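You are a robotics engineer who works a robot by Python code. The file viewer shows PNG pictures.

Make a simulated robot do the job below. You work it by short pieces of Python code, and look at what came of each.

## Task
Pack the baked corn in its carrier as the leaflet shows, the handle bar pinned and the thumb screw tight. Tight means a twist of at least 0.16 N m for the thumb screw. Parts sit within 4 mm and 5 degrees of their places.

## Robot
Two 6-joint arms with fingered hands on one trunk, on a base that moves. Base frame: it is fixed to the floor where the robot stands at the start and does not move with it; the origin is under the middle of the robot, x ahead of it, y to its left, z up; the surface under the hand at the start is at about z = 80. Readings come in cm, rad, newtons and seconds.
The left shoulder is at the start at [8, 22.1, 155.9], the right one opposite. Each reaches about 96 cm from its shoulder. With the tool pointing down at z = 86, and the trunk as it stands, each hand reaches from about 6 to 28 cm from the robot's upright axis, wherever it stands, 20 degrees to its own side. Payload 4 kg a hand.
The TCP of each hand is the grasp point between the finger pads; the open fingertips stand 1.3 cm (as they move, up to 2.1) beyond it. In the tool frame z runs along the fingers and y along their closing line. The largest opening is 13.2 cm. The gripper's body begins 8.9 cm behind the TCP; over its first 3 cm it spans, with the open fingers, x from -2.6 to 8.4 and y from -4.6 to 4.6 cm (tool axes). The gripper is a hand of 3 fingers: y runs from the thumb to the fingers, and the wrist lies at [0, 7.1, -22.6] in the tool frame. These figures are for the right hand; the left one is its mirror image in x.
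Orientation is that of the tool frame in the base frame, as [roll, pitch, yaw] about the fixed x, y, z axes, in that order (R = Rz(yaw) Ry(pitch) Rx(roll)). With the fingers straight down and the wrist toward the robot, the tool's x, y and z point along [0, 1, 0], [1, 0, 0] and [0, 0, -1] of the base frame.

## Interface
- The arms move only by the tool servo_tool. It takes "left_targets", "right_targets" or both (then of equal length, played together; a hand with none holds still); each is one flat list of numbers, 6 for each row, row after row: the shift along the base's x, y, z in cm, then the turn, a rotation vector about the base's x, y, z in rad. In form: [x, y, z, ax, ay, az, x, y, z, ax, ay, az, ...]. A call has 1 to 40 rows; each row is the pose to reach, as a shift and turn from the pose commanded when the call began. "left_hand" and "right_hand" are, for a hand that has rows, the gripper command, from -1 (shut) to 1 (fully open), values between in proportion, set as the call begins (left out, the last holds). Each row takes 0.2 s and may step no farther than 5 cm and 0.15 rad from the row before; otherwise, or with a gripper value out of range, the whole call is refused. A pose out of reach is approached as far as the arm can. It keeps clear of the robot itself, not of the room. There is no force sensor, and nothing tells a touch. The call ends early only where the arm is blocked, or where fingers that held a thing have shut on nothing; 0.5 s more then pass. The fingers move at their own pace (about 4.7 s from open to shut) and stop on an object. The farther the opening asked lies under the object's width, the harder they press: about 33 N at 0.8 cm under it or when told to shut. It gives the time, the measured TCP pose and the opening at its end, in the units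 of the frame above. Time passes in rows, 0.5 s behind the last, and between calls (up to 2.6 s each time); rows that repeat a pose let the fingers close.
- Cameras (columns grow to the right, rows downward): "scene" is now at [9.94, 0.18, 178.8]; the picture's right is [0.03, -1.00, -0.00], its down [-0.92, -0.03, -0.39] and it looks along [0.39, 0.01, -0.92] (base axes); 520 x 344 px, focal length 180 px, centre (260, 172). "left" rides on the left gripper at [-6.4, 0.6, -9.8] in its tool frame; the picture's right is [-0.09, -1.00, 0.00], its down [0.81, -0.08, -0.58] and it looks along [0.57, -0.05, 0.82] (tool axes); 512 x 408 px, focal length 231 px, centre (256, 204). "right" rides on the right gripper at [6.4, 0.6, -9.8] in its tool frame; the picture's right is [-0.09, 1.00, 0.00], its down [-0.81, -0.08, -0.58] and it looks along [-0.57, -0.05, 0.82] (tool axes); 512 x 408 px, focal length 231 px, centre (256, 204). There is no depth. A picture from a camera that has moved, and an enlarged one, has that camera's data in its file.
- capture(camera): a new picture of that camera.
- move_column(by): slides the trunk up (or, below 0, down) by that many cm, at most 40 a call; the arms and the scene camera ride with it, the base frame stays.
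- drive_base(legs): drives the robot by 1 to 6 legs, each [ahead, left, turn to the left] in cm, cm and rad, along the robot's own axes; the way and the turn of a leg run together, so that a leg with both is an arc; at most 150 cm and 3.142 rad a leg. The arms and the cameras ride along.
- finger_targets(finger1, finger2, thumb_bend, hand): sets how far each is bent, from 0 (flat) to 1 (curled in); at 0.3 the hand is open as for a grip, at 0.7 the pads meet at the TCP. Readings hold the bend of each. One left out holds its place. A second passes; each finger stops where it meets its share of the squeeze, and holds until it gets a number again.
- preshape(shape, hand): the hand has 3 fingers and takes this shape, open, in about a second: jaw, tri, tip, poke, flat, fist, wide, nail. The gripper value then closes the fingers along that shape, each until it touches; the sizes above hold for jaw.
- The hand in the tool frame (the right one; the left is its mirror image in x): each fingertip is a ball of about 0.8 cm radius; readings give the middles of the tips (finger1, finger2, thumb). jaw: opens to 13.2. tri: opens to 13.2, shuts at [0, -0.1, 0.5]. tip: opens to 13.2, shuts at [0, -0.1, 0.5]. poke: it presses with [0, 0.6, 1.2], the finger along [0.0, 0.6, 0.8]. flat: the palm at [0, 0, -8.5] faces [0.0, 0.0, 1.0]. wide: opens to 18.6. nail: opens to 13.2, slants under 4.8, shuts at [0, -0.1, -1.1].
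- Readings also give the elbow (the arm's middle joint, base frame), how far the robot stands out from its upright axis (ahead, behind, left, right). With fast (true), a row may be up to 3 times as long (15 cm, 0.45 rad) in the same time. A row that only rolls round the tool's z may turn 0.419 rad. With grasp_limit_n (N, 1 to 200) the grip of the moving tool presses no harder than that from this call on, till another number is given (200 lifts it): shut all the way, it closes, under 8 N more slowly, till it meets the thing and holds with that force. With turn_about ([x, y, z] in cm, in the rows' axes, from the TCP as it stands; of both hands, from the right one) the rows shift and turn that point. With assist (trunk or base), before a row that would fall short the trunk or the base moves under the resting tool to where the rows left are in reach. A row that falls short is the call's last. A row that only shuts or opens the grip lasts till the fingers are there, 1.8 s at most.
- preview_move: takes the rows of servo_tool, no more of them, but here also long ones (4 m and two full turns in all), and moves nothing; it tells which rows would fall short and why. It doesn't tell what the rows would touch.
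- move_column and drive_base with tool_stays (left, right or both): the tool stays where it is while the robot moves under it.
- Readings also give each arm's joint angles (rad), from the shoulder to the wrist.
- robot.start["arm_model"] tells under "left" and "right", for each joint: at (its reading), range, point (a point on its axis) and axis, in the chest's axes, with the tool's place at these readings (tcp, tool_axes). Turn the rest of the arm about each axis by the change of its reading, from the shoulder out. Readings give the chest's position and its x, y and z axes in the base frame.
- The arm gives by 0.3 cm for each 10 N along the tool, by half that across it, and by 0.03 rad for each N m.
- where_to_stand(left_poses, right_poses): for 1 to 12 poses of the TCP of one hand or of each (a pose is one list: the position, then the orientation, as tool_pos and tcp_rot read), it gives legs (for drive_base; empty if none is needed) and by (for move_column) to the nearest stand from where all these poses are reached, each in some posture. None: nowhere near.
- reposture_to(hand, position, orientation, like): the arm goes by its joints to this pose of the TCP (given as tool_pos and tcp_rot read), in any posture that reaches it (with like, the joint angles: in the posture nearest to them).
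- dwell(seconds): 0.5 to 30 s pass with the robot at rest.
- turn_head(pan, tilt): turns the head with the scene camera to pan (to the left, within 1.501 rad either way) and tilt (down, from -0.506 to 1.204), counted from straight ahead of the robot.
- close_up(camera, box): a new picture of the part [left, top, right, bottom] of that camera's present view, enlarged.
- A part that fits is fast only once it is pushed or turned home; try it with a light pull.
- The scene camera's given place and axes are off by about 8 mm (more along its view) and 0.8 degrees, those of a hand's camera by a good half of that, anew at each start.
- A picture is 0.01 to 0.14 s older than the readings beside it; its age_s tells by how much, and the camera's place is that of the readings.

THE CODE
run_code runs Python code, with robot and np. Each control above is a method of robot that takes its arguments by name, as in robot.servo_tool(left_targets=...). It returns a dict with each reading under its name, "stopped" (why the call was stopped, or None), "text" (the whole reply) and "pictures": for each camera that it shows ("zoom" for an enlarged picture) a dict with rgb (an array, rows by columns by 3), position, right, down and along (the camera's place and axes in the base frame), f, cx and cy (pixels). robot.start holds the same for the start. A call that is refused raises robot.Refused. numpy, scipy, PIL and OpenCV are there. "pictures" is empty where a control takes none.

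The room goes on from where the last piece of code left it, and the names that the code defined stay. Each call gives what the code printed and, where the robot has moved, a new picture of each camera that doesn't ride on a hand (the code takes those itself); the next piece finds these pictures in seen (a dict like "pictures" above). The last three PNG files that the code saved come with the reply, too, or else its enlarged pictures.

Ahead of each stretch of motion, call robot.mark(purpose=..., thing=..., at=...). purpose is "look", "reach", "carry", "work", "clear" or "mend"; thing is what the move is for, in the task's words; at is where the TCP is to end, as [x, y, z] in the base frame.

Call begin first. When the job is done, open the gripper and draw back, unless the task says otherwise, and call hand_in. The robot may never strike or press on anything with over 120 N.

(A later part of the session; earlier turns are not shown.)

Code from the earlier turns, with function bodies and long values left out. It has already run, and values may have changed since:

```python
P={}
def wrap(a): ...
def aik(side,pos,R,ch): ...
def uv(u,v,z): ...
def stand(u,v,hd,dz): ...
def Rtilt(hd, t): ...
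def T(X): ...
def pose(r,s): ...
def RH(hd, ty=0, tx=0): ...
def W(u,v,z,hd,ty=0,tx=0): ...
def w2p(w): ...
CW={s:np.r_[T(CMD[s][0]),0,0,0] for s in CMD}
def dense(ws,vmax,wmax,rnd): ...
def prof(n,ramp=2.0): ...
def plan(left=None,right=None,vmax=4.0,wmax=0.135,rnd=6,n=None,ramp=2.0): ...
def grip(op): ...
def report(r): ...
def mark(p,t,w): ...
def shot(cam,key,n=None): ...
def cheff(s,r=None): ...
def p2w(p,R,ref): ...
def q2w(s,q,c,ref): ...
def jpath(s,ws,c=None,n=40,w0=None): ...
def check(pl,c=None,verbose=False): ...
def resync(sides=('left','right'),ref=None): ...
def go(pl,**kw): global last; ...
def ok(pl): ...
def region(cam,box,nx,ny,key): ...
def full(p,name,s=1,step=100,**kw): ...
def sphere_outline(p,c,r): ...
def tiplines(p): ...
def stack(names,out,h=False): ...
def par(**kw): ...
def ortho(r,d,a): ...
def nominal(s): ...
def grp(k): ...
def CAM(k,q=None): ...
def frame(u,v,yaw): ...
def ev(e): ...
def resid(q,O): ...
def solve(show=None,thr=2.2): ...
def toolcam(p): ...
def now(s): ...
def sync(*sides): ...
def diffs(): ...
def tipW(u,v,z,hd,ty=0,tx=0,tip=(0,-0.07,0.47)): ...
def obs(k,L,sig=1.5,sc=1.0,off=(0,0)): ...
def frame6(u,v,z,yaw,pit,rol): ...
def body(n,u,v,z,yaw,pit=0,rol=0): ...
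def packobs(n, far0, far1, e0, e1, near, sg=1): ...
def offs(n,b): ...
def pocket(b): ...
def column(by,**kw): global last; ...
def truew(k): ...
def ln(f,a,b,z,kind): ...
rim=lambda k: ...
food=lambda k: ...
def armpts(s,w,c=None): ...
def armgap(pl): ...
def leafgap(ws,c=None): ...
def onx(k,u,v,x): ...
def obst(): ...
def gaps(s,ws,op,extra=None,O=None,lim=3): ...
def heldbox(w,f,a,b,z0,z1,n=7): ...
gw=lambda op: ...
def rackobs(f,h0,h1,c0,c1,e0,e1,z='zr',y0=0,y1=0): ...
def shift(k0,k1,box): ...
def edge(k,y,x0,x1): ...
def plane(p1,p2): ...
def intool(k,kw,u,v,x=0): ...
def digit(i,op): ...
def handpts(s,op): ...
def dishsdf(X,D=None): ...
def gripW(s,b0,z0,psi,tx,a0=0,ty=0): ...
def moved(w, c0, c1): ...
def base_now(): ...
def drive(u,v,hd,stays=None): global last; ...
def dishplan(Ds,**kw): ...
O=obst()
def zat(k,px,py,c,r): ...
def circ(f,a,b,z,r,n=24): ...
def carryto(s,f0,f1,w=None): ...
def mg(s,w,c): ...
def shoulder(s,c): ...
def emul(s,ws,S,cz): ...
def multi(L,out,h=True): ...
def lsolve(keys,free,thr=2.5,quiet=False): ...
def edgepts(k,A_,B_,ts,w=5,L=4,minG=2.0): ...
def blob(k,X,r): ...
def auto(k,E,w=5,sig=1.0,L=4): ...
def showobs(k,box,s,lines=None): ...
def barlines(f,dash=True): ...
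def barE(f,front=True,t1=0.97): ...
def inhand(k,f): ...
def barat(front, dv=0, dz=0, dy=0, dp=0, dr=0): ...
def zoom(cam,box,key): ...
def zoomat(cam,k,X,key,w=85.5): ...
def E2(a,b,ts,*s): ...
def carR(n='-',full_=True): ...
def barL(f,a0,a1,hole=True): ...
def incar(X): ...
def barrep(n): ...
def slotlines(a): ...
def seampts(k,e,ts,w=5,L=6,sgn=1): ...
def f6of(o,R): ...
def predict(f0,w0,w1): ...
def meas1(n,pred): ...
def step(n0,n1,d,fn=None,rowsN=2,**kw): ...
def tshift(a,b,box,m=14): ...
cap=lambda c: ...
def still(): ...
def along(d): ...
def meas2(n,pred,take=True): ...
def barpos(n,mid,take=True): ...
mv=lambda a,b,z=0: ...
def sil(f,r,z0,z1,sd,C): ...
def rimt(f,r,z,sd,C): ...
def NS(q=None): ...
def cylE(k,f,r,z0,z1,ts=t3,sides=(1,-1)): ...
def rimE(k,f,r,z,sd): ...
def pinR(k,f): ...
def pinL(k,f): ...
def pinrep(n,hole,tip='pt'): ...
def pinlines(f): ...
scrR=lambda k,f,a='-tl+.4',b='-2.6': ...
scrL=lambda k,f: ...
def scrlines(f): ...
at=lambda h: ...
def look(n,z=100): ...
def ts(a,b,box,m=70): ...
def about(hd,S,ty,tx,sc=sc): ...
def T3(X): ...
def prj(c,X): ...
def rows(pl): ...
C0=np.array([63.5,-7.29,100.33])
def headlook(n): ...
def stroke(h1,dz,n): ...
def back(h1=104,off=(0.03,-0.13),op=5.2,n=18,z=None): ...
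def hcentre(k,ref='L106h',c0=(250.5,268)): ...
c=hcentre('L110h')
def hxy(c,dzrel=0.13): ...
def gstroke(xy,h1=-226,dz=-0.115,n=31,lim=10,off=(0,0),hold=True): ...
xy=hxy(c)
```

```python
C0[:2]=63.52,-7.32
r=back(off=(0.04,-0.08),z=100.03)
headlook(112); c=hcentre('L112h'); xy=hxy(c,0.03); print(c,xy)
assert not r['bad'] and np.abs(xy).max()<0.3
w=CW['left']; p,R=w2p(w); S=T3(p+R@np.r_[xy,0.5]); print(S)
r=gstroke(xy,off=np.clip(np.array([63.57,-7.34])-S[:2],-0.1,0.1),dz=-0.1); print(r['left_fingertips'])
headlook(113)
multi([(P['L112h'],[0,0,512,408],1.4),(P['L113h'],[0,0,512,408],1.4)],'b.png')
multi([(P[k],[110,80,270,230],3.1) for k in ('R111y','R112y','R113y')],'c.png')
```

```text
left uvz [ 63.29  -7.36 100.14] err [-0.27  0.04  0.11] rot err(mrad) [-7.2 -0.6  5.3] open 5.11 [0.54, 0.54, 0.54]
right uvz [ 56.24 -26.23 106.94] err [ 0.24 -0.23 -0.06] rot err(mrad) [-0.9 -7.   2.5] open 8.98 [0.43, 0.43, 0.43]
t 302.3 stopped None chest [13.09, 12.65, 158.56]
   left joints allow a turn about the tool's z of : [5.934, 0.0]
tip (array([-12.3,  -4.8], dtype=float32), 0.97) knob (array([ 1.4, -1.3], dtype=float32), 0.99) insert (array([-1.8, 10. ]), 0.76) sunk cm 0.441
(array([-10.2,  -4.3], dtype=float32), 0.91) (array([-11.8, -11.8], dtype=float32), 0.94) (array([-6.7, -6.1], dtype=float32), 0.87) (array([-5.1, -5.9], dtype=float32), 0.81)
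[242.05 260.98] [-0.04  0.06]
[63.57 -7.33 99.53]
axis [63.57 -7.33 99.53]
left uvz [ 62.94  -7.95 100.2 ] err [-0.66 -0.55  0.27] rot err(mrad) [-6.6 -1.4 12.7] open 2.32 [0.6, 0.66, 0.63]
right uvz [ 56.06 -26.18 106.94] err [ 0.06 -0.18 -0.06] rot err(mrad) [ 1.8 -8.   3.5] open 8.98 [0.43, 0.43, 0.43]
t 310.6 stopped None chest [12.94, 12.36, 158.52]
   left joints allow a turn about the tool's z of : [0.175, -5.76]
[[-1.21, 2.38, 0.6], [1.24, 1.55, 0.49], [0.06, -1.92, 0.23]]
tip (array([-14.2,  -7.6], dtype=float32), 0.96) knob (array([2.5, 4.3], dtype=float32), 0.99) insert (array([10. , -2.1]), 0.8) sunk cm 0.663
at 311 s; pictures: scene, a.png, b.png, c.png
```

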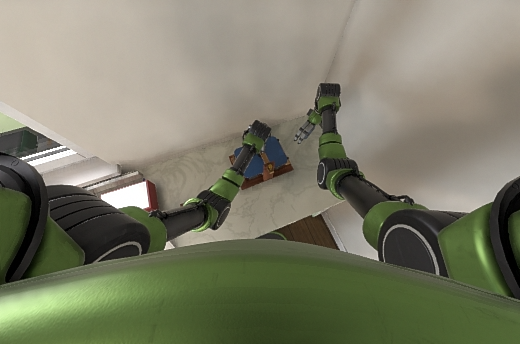

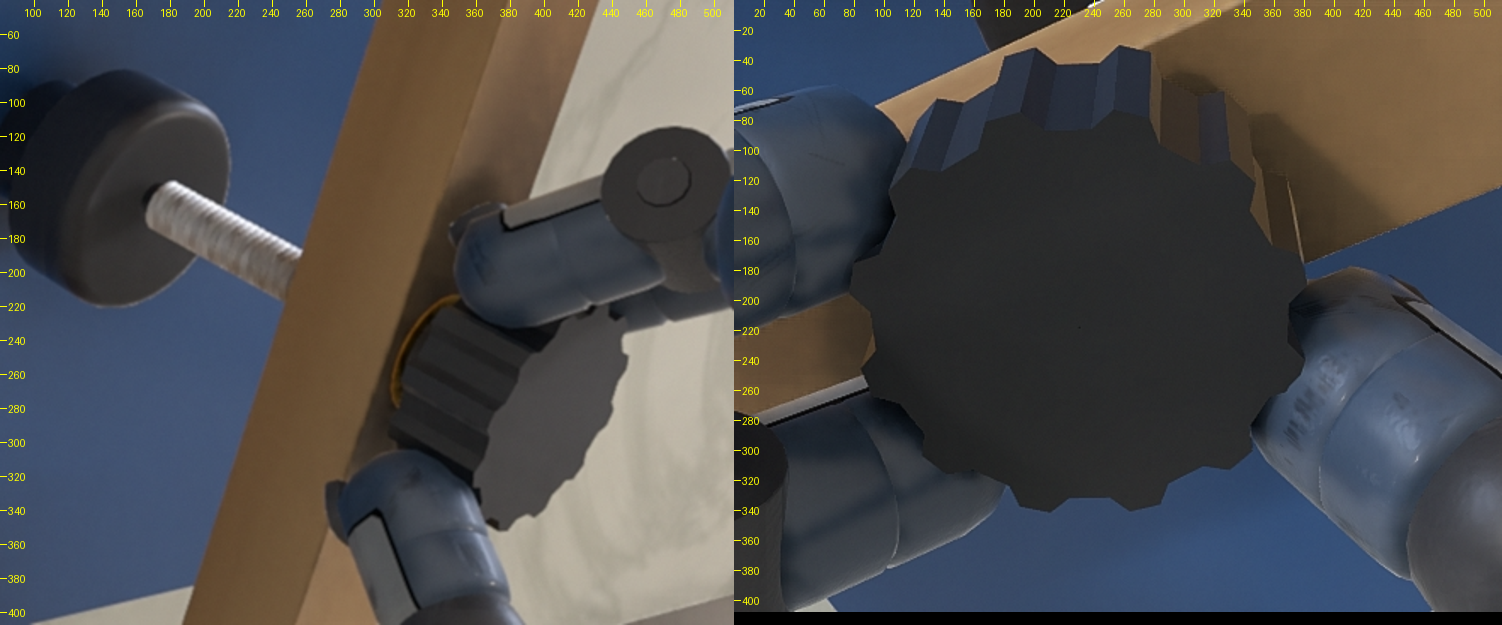

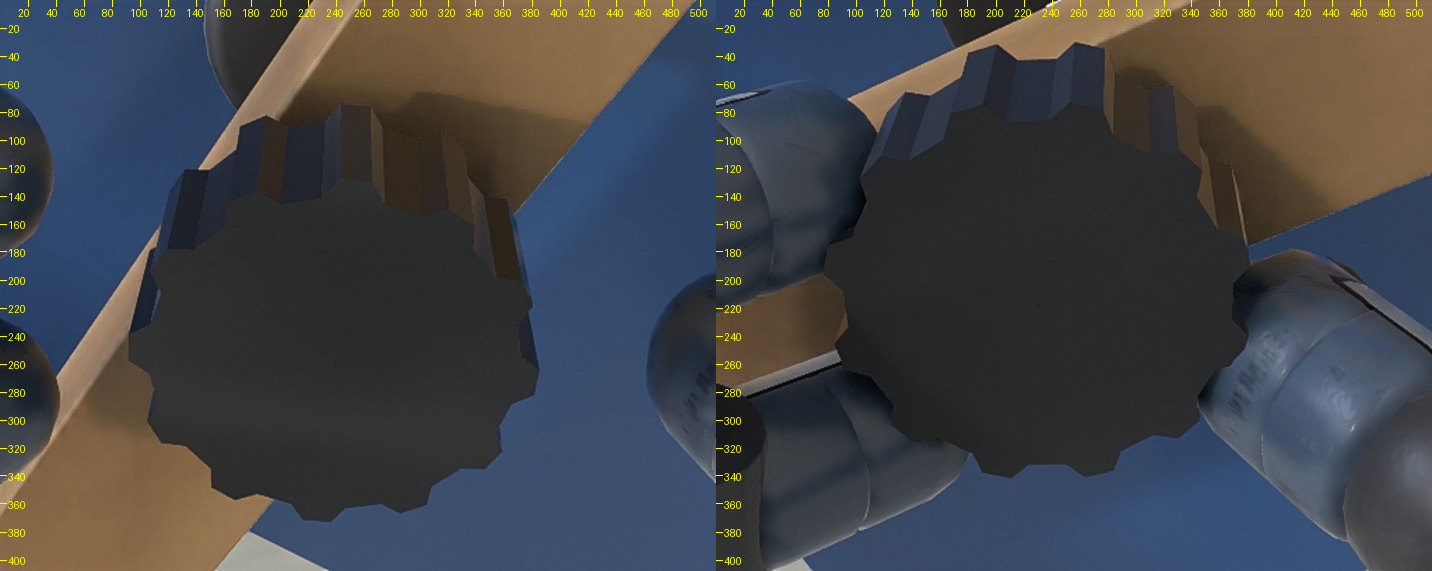

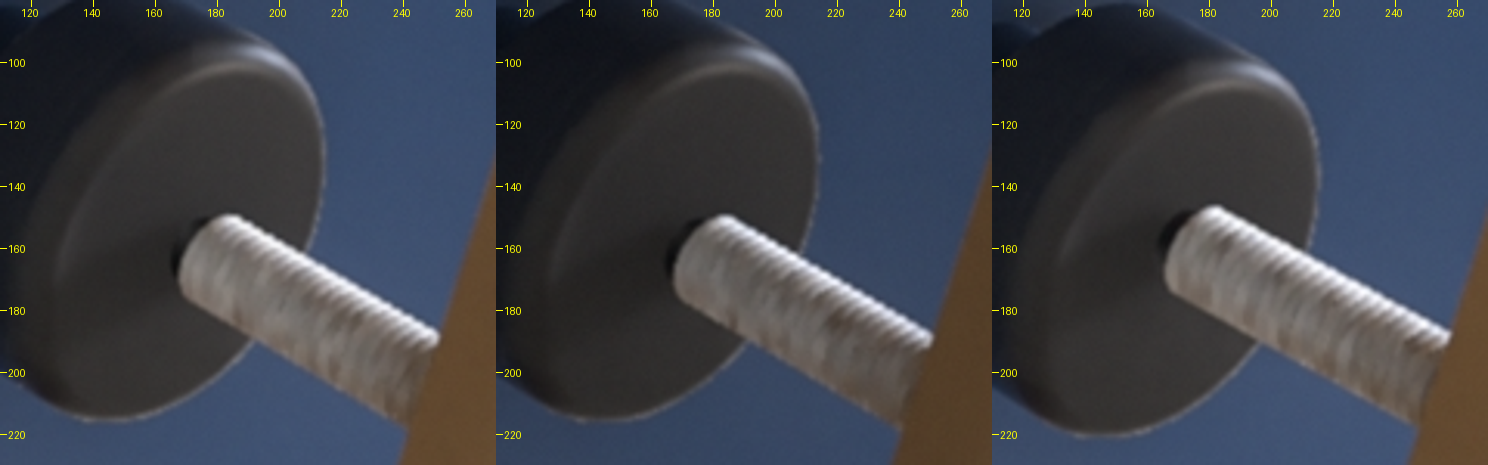

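```python
mark('work','thumb screw',CW['left'])
r=go({'left':[CW['left']]},left_hand=grip(5.2))
headlook(114)
zoomat('right','R90',uv(51.5,-7.3,98.5),'R114n',85.5); zoomat('right','R90',uv(74.5,-7.3,98.5),'R114f',85.5)
multi([(P['R114n'],[0,0,512,408],1.45),(P['R114f'],[0,0,512,408],1.45)],'b.png')
multi([(P[k],[110,80,270,230],3.1) for k in ('R112y','R113y','R114y')],'c.png')
print('near upright',ts('R109n','R114n',[60,130,160,260],15),'near bar end',ts('R109n','R114n',[180,25,340,105],15),'pin',ts('R109n','R114n',[350,120,480,215],15))
print('far upright',ts('R109f','R114f',[300,135,400,230],15),'far bar end',ts('R109f','R114f',[140,245,215,310],15),'pin',ts('R109f','R114f',[285,275,380,370],15))
```

```text
left uvz [63.28 -7.22 99.97] err [-0.31  0.19  0.04] rot err(mrad) [-3.2 -9.3  8.6] open 5.18 [0.54, 0.54, 0.54]
right uvz [ 56.25 -26.1  106.79] err [ 0.25 -0.1  -0.21] rot err(mrad) [ 1.  -6.1  2.5] open 8.98 [0.43, 0.43, 0.43]
t 312.1 stopped None chest [13.24, 12.62, 158.58]
   left joints allow a turn about the tool's z of : [0.175, -5.76]
tip (array([-11.2,  -4.5], dtype=float32), 0.96) knob (array([2.2, 1.8], dtype=float32), 0.99) insert (array([3.2, 0.9], dtype=float32), 0.81) sunk cm 0.479
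near upright (array([-3.2,  1.1], dtype=float32), 0.99) near bar end (array([-2.4, -2.2], dtype=float32), 0.99) pin (array([-7.1, -0.1], dtype=float32), 0.99)
far upright (array([-0.4,  2.4], dtype=float32), 0.96) far bar end (array([-0.4, -1. ], dtype=float32), 0.99) pin (array([-4. ,  1.1], dtype=float32), 0.99)
at 312 s; pictures: scene, a.png, b.png, c.png
```

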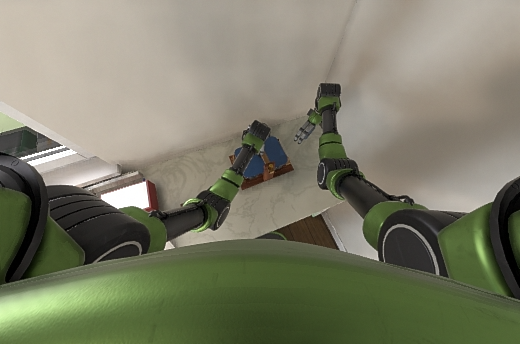

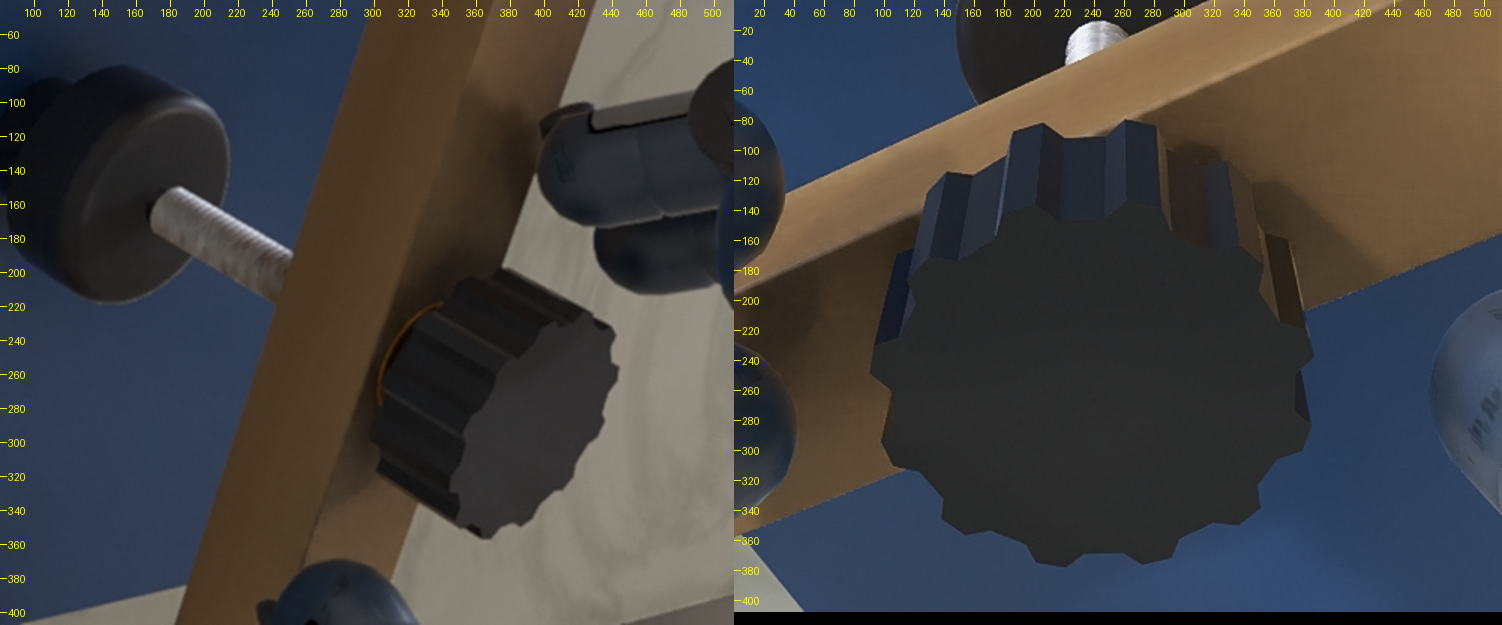

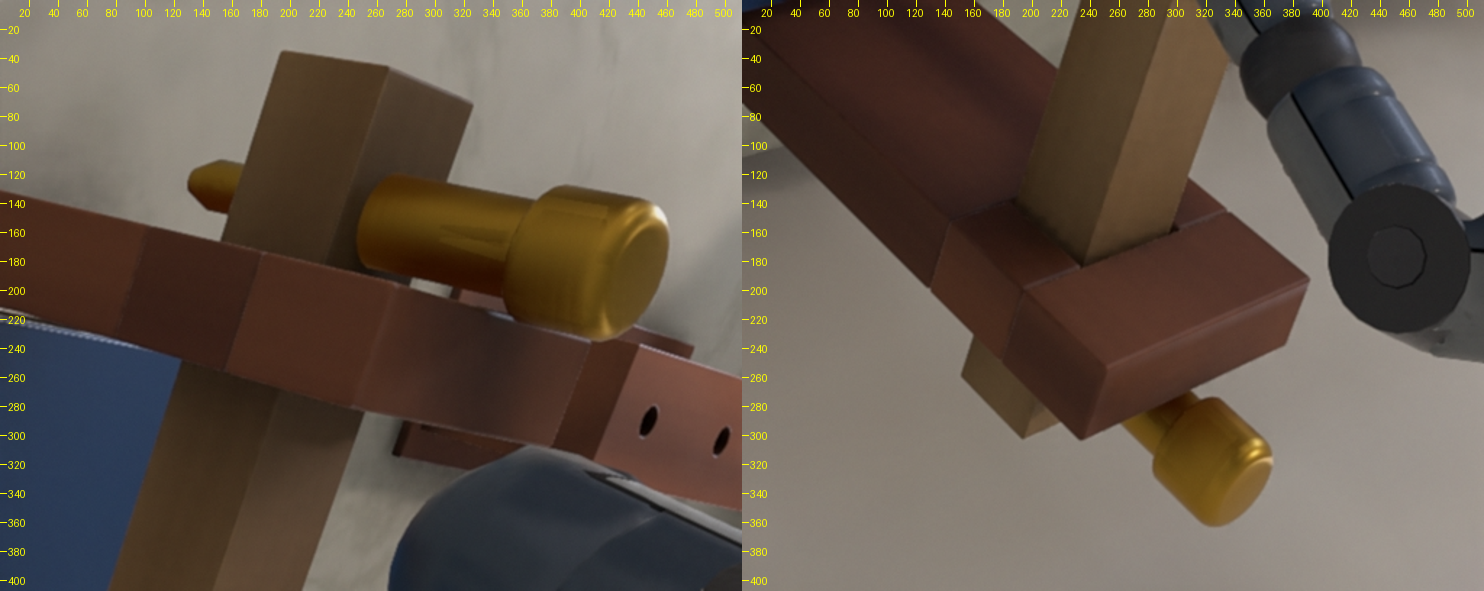

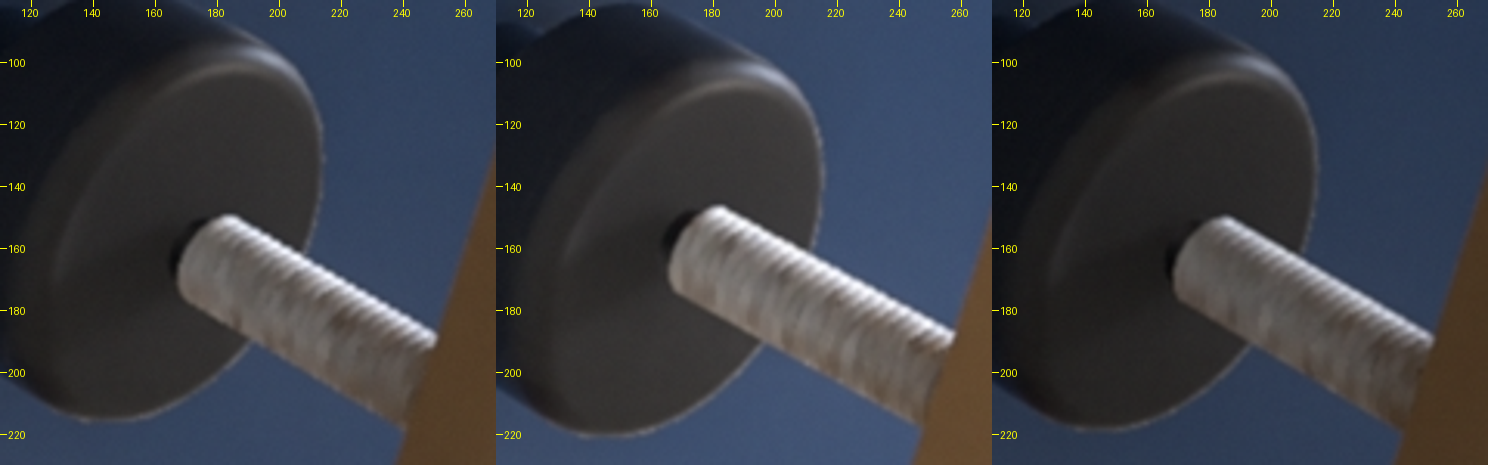

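```python
w=CW['left'].copy(); w1=np.array([63.56,-7.42,99.96,-166,0,0])
ws=np.array([w+(w1-w)*f for f in prof(6,2.0)])
mark('work','thumb screw',w1); r=go({'left':ws})
headlook(115); c=hcentre('L115h'); print(c,hxy(c,0.1))
shot('left','L115'); multi([(P['L115'],[0,0,P['L115']['rgb'].shape[1],P['L115']['rgb'].shape[0]],1024/P['L115']['rgb'].shape[1])],'b.png')
```

```text
left uvz [ 63.26  -7.28 100.02] err [-0.3   0.14  0.06] rot err(mrad) [ 2.4 -8.5  3.5] open 5.2 [0.54, 0.54, 0.54]
right uvz [ 56.29 -26.07 106.8 ] err [ 0.29 -0.07 -0.2 ] rot err(mrad) [-0.9 -7.   2.5] open 8.98 [0.43, 0.43, 0.43]
t 313.9 stopped None chest [13.2, 12.6, 158.55]
   left joints allow a turn about the tool's z of : [1.222, -4.712]
tip (array([-11.3,  -5.4], dtype=float32), 0.95) knob (array([1.8, 0.9], dtype=float32), 0.99) insert (array([-3., 10.]), 0.51) sunk cm 0.47
(array([  3.3, -19.4], dtype=float32), 0.77) (array([ 2.6, -8.4], dtype=float32), 0.86) (array([ -4.4, -16.7], dtype=float32), 0.73) (array([-30. ,  16.4]), 0.49)
[243.37 260.98] [-0.09  0.05]
at 314 s; pictures: scene, a.png, b.png
```

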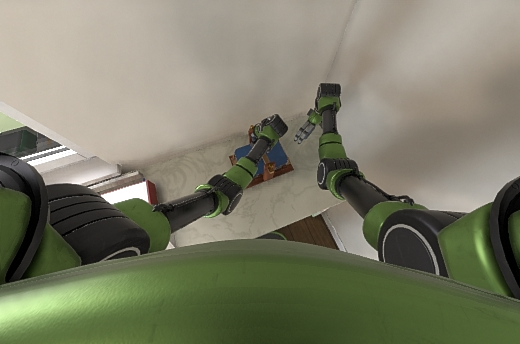

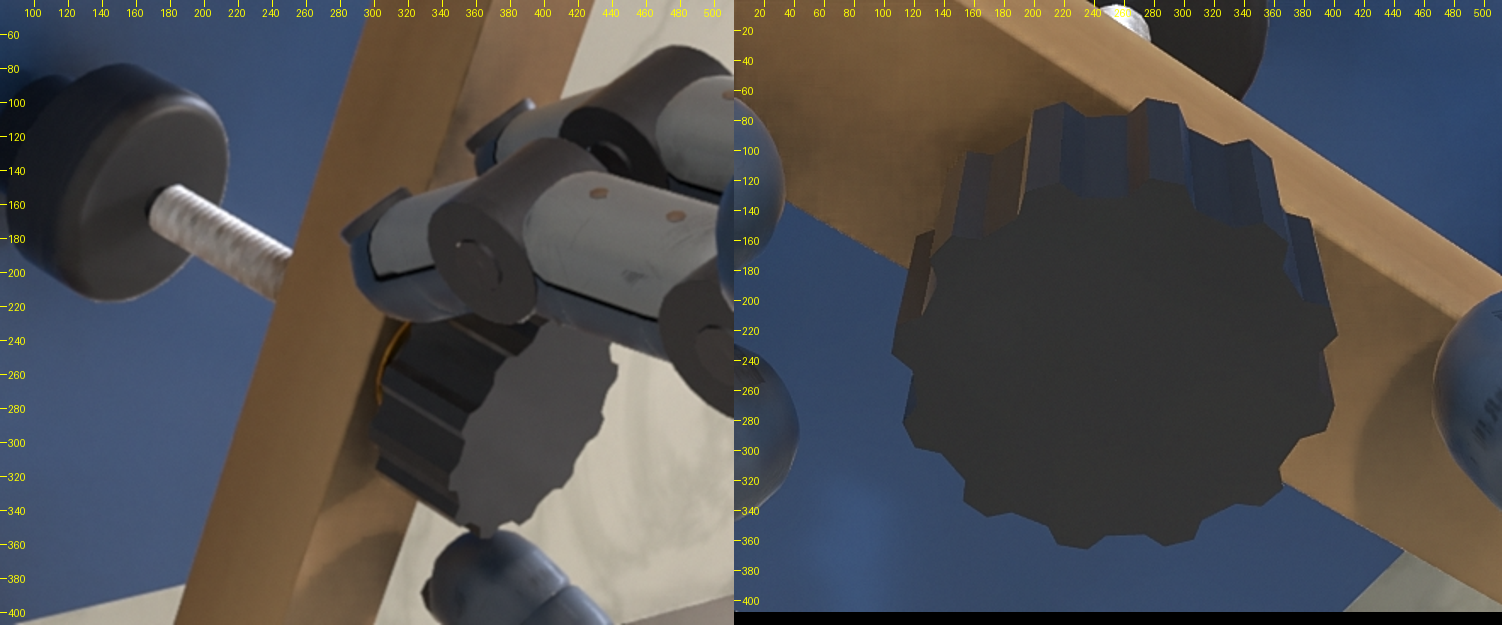

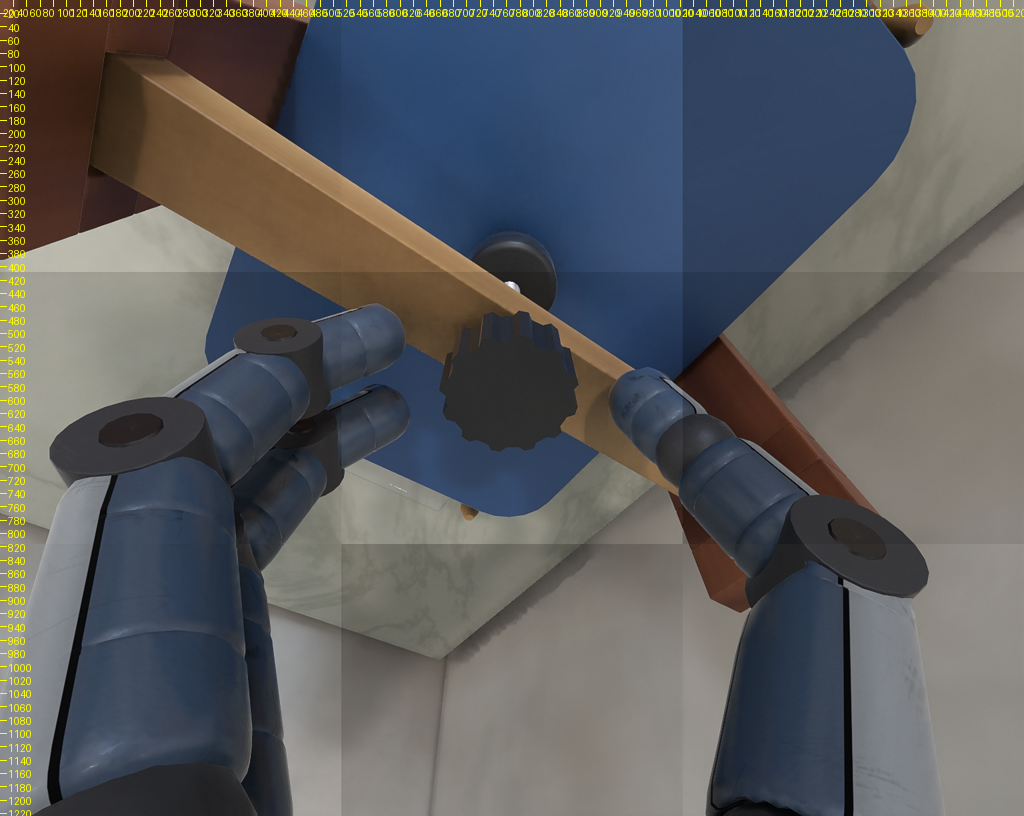

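```python
w1=CW['left']+np.array([0,0.30,0,0,0,0])
mark('work','thumb screw',w1); r=go({'left':np.array([w1,w1,w1,w1,w1])},left_hand=-1,grasp_limit_n=20); print(r['left_fingertips'],r['left_joint angles'])
headlook(116); shot('left','L116');
```

```text
left uvz [ 63.24  -6.99 100.16] err [-0.32  0.13  0.2 ] rot err(mrad) [ 2.4 -8.5  3.5] open 2.37 [0.63, 0.62, 0.63]
right uvz [ 56.3  -26.08 106.78] err [ 0.3  -0.08 -0.22] rot err(mrad) [ 1.  -6.1  2.5] open 8.98 [0.43, 0.43, 0.43]
t 315.5 stopped None chest [13.2, 12.59, 158.55]
   left joints allow a turn about the tool's z of : [1.222, -4.712]
[[-1.21, 2.04, 0.5], [1.17, 2.1, 0.52], [0.02, -1.97, 0.41]] [-0.52, 0.424, 0.0, 1.164, -0.703, -1.504, -1.67]
tip (array([-10.4,  -5.2], dtype=float32), 0.96) knob (array([2.4, 0.7], dtype=float32), 0.99) insert (array([-10. ,  -2.2]), 0.72) sunk cm 0.455
at 315 s; pictures: scene, a.png
```

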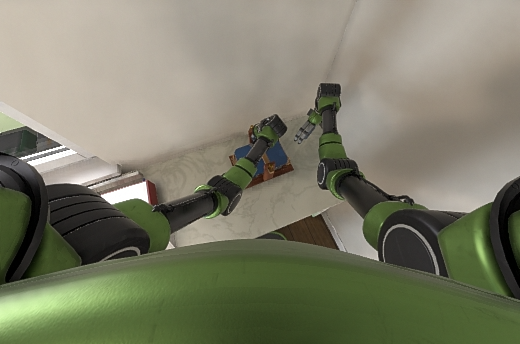

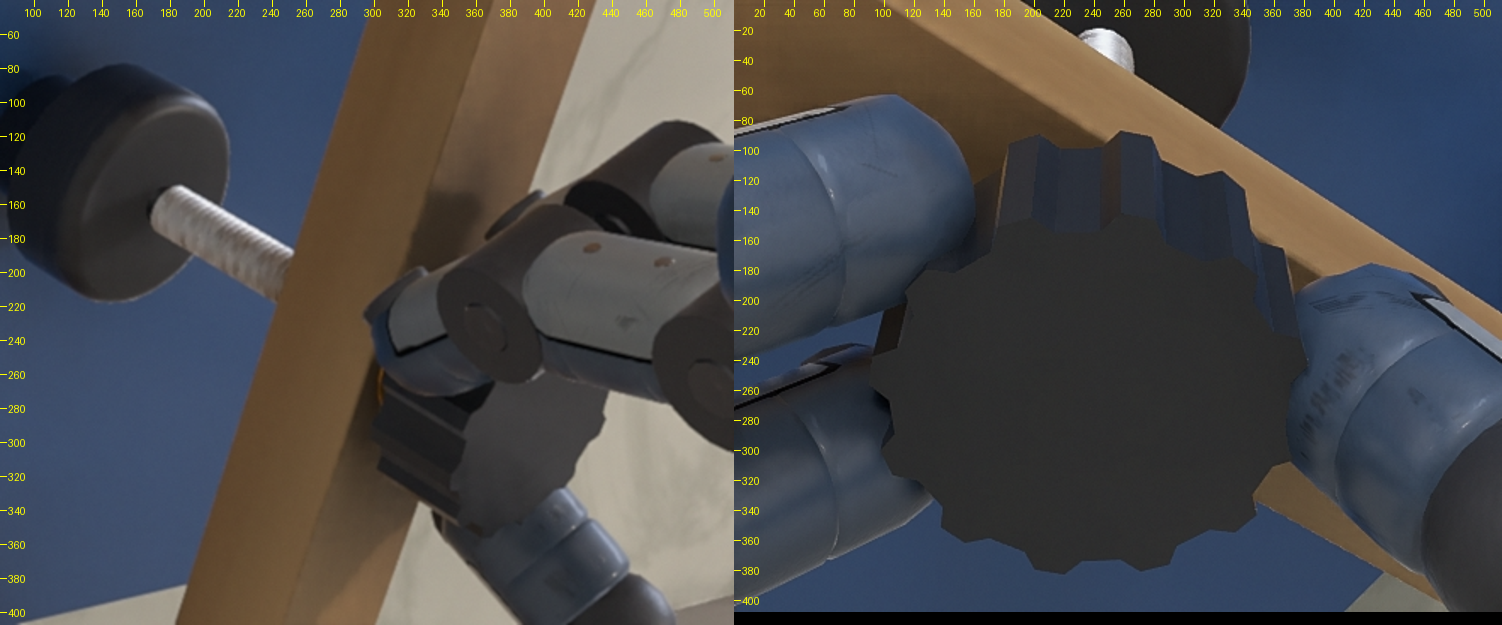

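```python
def twist(deg,xy=(0.06,0.11),n=4):
    w=CW['left'].copy(); p,R=w2p(w); s_=np.r_[xy,0.5]; S=p+R@s_
    ws=np.array([about(w[3]-deg*f,S,w[4],w[5],s_) for f in np.arange(1,n+1)/n])
    mark('work','thumb screw',ws[-1]); r=go({'left':ws}); print(r['left_fingertips'],r['left_joint angles']); return r
r=twist(12)
headlook(117); shot('left','L117')
multi([(P['L116h'],[0,0,512,408],1.4),(P['L117h'],[0,0,512,408],1.4)],'b.png')
multi([(P[k],[280,240,460,390],4) for k in ('R116y','R117y')],'c.png')
```

```text
left uvz [ 63.35  -7.13 100.17] err [-0.23  0.01  0.21] rot err(mrad) [ 0.1 -6.9 24.9] open 2.33 [0.63, 0.63, 0.63]
right uvz [ 56.31 -26.12 106.78] err [ 0.31 -0.12 -0.22] rot err(mrad) [ 1.  -6.1  2.5] open 8.98 [0.43, 0.43, 0.43]
t 316.9 stopped None chest [13.09, 12.53, 158.66]
   left joints allow a turn about the tool's z of : [0.873, -5.061]
[[-1.21, 2.04, 0.5], [1.26, 2.02, 0.53], [0.02, -1.97, 0.41]] [-0.513, 0.386, 0.0, 1.223, -0.675, -1.398, -1.836]
tip (array([-12.1,  -6. ], dtype=float32), 0.97) knob (array([2.9, 0.2], dtype=float32), 0.99) insert (array([ -2.3, -10. ]), 0.76) sunk cm 0.522
at 317 s; pictures: scene, a.png, b.png, c.png
```

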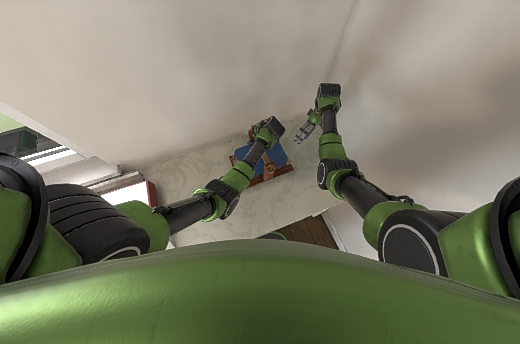

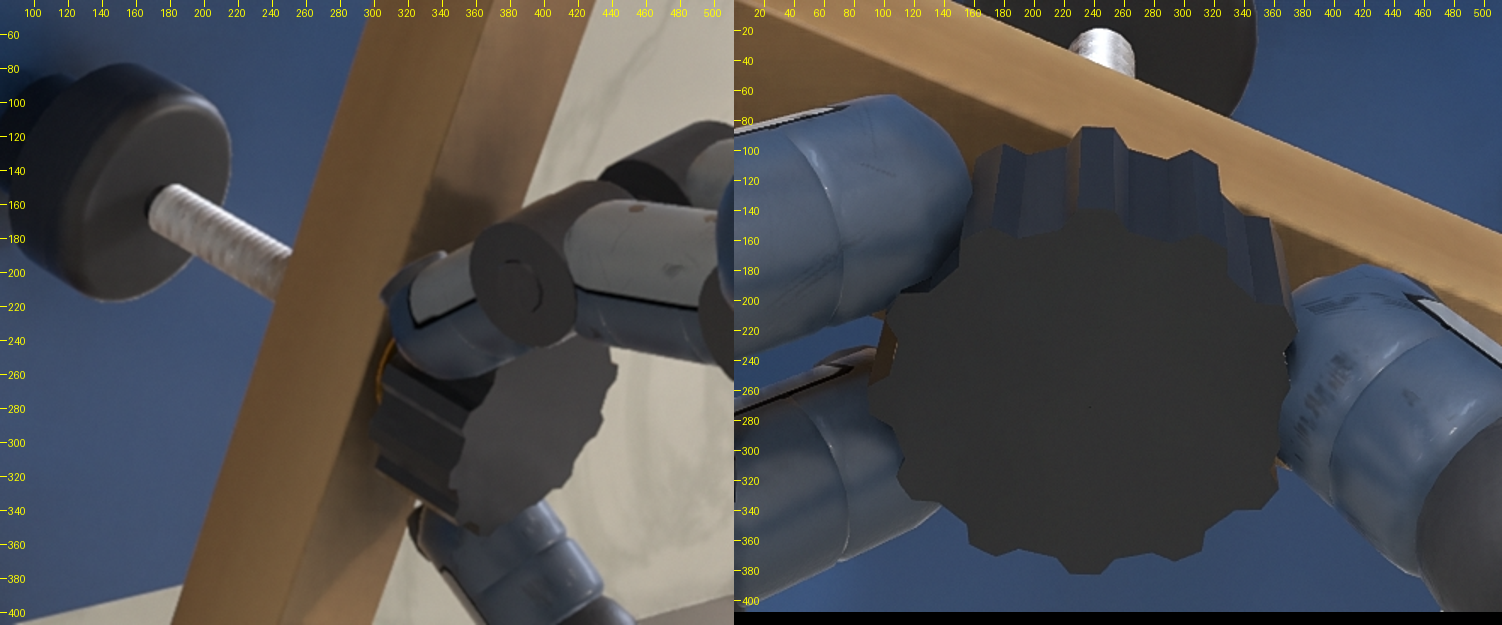

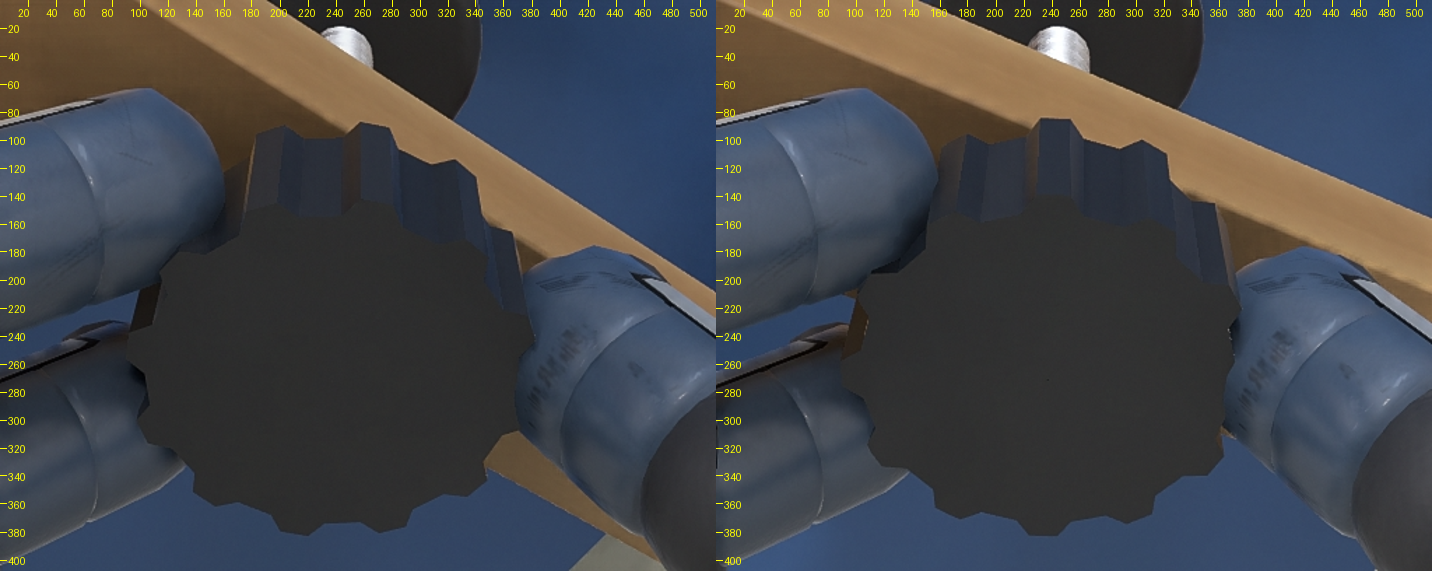

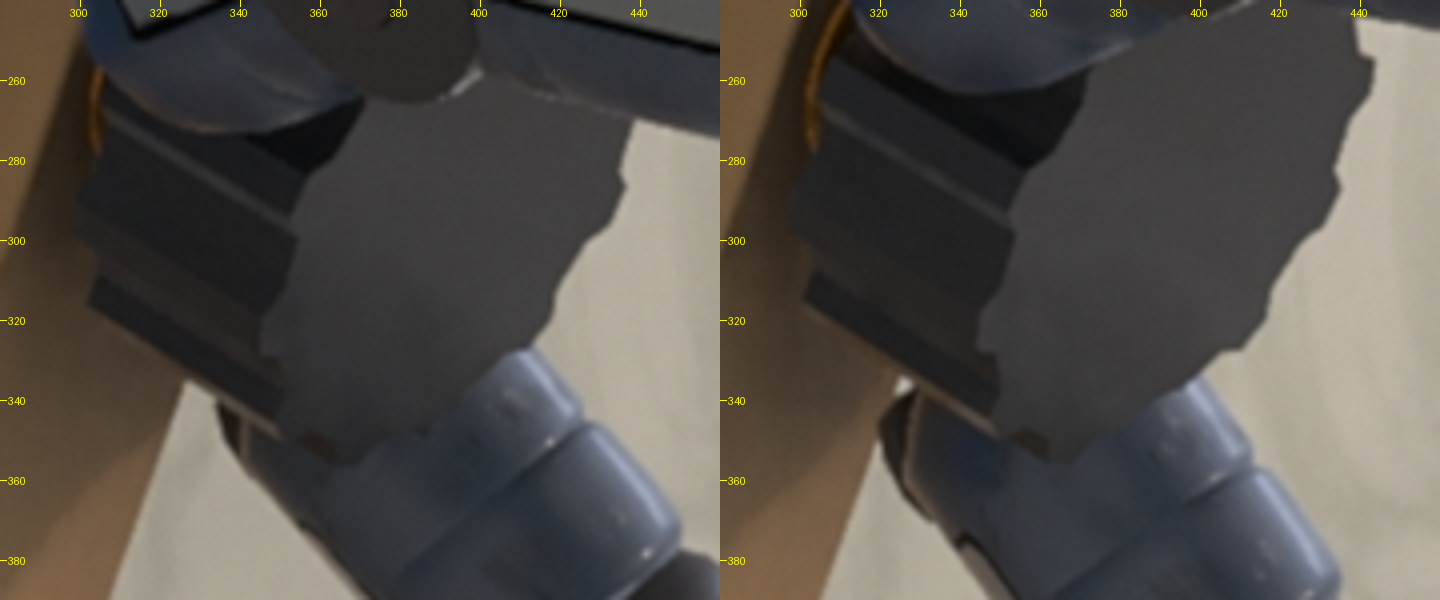

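```python
mark('clear','thumb screw',CW['left'])
r=go({'left':[CW['left']]},left_hand=grip(6.0),grasp_limit_n=200); print(r['left_joint angles'])
headlook(118); shot('left','L118'); shot('right','R118')
zoom('left',[210,105,295.5,173.1],'L118k')
multi([(P['L118k'],[0,0,512,408],1.5),(P['R118y'],[100,70,270,230],4)],'b.png')
multi([(P['R118'],[0,0,1536,1224],0.9)],'c.png')
```

```text
left uvz [ 63.3   -6.96 100.07] err [-0.28  0.17  0.11] rot err(mrad) [ 5.5 -4.2  8.9] open 5.93 [0.52, 0.52, 0.52]
right uvz [ 56.29 -26.08 106.79] err [ 0.29 -0.08 -0.21] rot err(mrad) [ 1.  -6.1  2.5] open 8.98 [0.43, 0.43, 0.43]
t 318.2 stopped None chest [13.12, 12.63, 158.6]
   left joints allow a turn about the tool's z of : [0.873, -5.061]
[-0.511, 0.38, 0.0, 1.23, -0.674, -1.391, -1.852]
tip (array([-12.4,  -5.7], dtype=float32), 0.97) knob (array([2. , 0.7], dtype=float32), 0.99) insert (array([ 1.8, -1.2], dtype=float32), 0.86) sunk cm 0.508
at 318 s; pictures: scene, a.png, b.png, c.png
```

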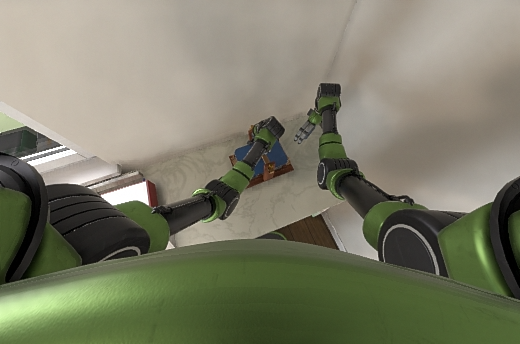

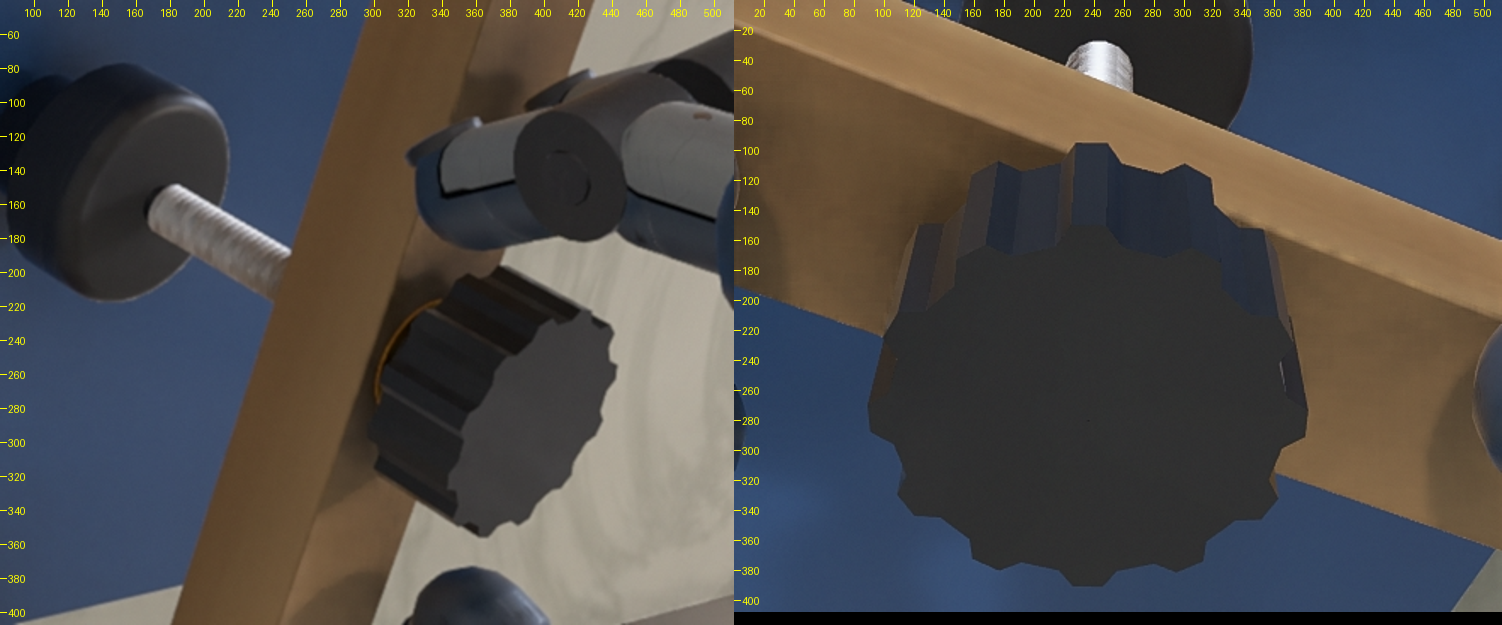

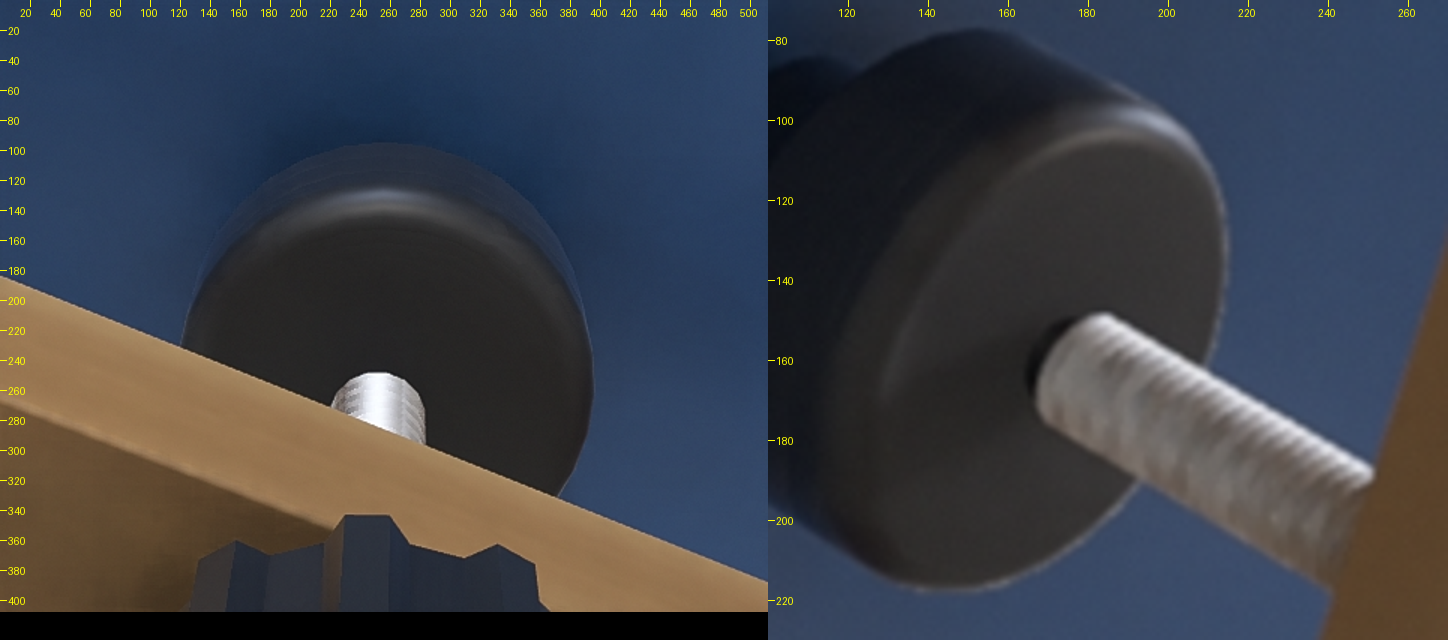

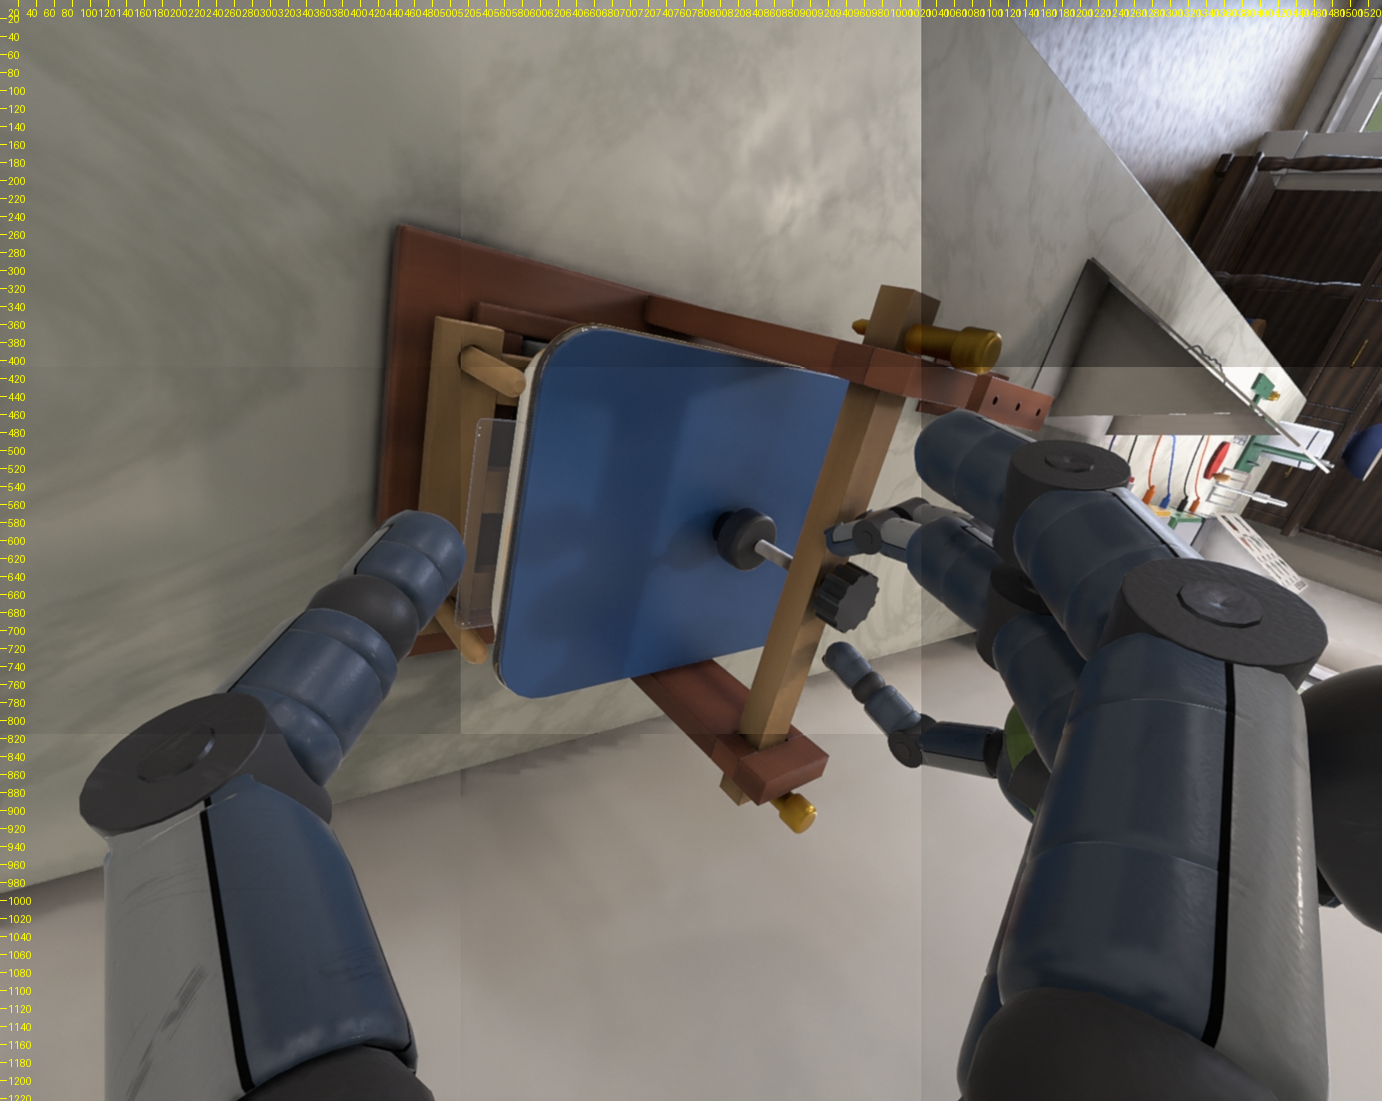

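```python
w=CW['left'].copy()
pl=plan(left=[[w[0],w[1],108,w[3],0,0],[55,13,110,-170,0,0]],vmax=3.5,rnd=3)
print(np.round(pl['left'],1)); good=ok(pl); print(armgap(pl))
try: print(gaps('left',pl['left'],9,O=O))
except Exception as e: print('gaps',e)
ms=min(aik('left',*w2p(x),cheff('left'))[0][1] for x in pl['left']); print(ms)
```

```text
[[  63.6   -7.1  100.8 -178.     0.     0. ]
 [  63.6   -7.1  103.2 -178.     0.     0. ]
 [  63.5   -6.9  106.4 -177.9    0.     0. ]
 [  62.5   -4.7  108.2 -177.     0.     0. ]
 [  61.3   -1.8  108.5 -175.9    0.     0. ]
 [  60.     1.2  108.8 -174.7    0.     0. ]
 [  58.8    4.1  109.1 -173.5    0.     0. ]
 [  57.5    7.1  109.4 -172.3    0.     0. ]
 [  56.3   10.   109.7 -171.2    0.     0. ]
 [  55.3   12.3  109.9 -170.3    0.     0. ]
 [  55.    13.   110.  -170.     0.     0. ]]
left 11 rows; min margin 0.30 min reach 9.4 max dq 0.13 end q [-0.35 -0.11  0.    2.14 -0.65 -1.71 -2.13]
[ 9.6  9.1  9.  10.5 12.3 14.2 16.  17.9 19.8 21.1 21.6]
left gaps {'bar': (0.58, 1, [-1.2, 5.3, 0.5])}
{'bar': (0.58, 1, [-1.2, 5.3, 0.5])}
0.30096810292222376
at 318 s; pictures: scene
```

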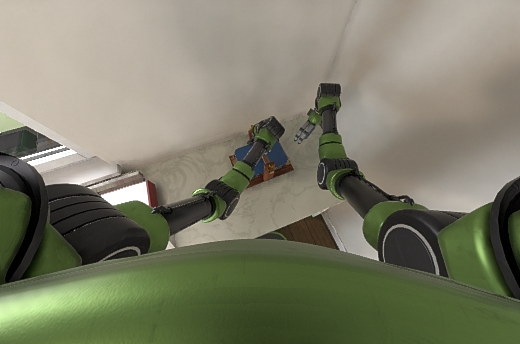

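```python
mark('clear','thumb screw',pl['left'][-1])
r=go(pl,left_hand=grip(9))
region('scene',[226,122,34],3,4,'S119'); shot('right','R119'); shot('left','L119')
S_=P['S119']['rgb']; multi([(P['S119'],[0,0,S_.shape[1],S_.shape[0]],1000/S_.shape[1])],'a.png')
multi([(P['R119'],[380,220,1180,960],1.4)],'b.png')
multi([(P['L119'],[0,0,1536,1224],0.8)],'c.png')
for nm,bx in (('base corner',[420,235,480,300]),('rack post',[490,370,570,440]),('lid corner',[540,720,620,790]),('lid corner2',[600,345,690,420]),('far upright',[830,800,930,880]),('table',[560,860,700,960]),('pin block',[1095,425,1175,480])): print(nm,ts('R90','R119',bx,15))
```

```text
left uvz [ 54.84  13.12 110.23] err [-0.16  0.12  0.23] rot err(mrad) [-1.3 -9.   3.3] open 9.0 [0.43, 0.43, 0.43]
right uvz [ 56.17 -26.1  106.82] err [ 0.17 -0.1  -0.18] rot err(mrad) [-0.9 -7.   2.5] open 8.98 [0.43, 0.43, 0.43]
t 321.1 stopped None chest [13.09, 12.72, 158.66]
   left joints allow a turn about the tool's z of : [0.873, -0.349]
base corner (array([ 0.8, -2. ], dtype=float32), 0.96)
rack post (array([-0. , -0.1], dtype=float32), 0.98)
lid corner (array([-0.4,  0.4], dtype=float32), 0.99)
lid corner2 (array([ 0. , -0.7], dtype=float32), 0.93)
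far upright (array([0.5, 0.4], dtype=float32), 0.99)
table (array([-0.4, -0.1], dtype=float32), 0.99)
pin block (array([0.4, 0.1], dtype=float32), 0.98)
at 321 s; pictures: scene, a.png, b.png, c.png
```

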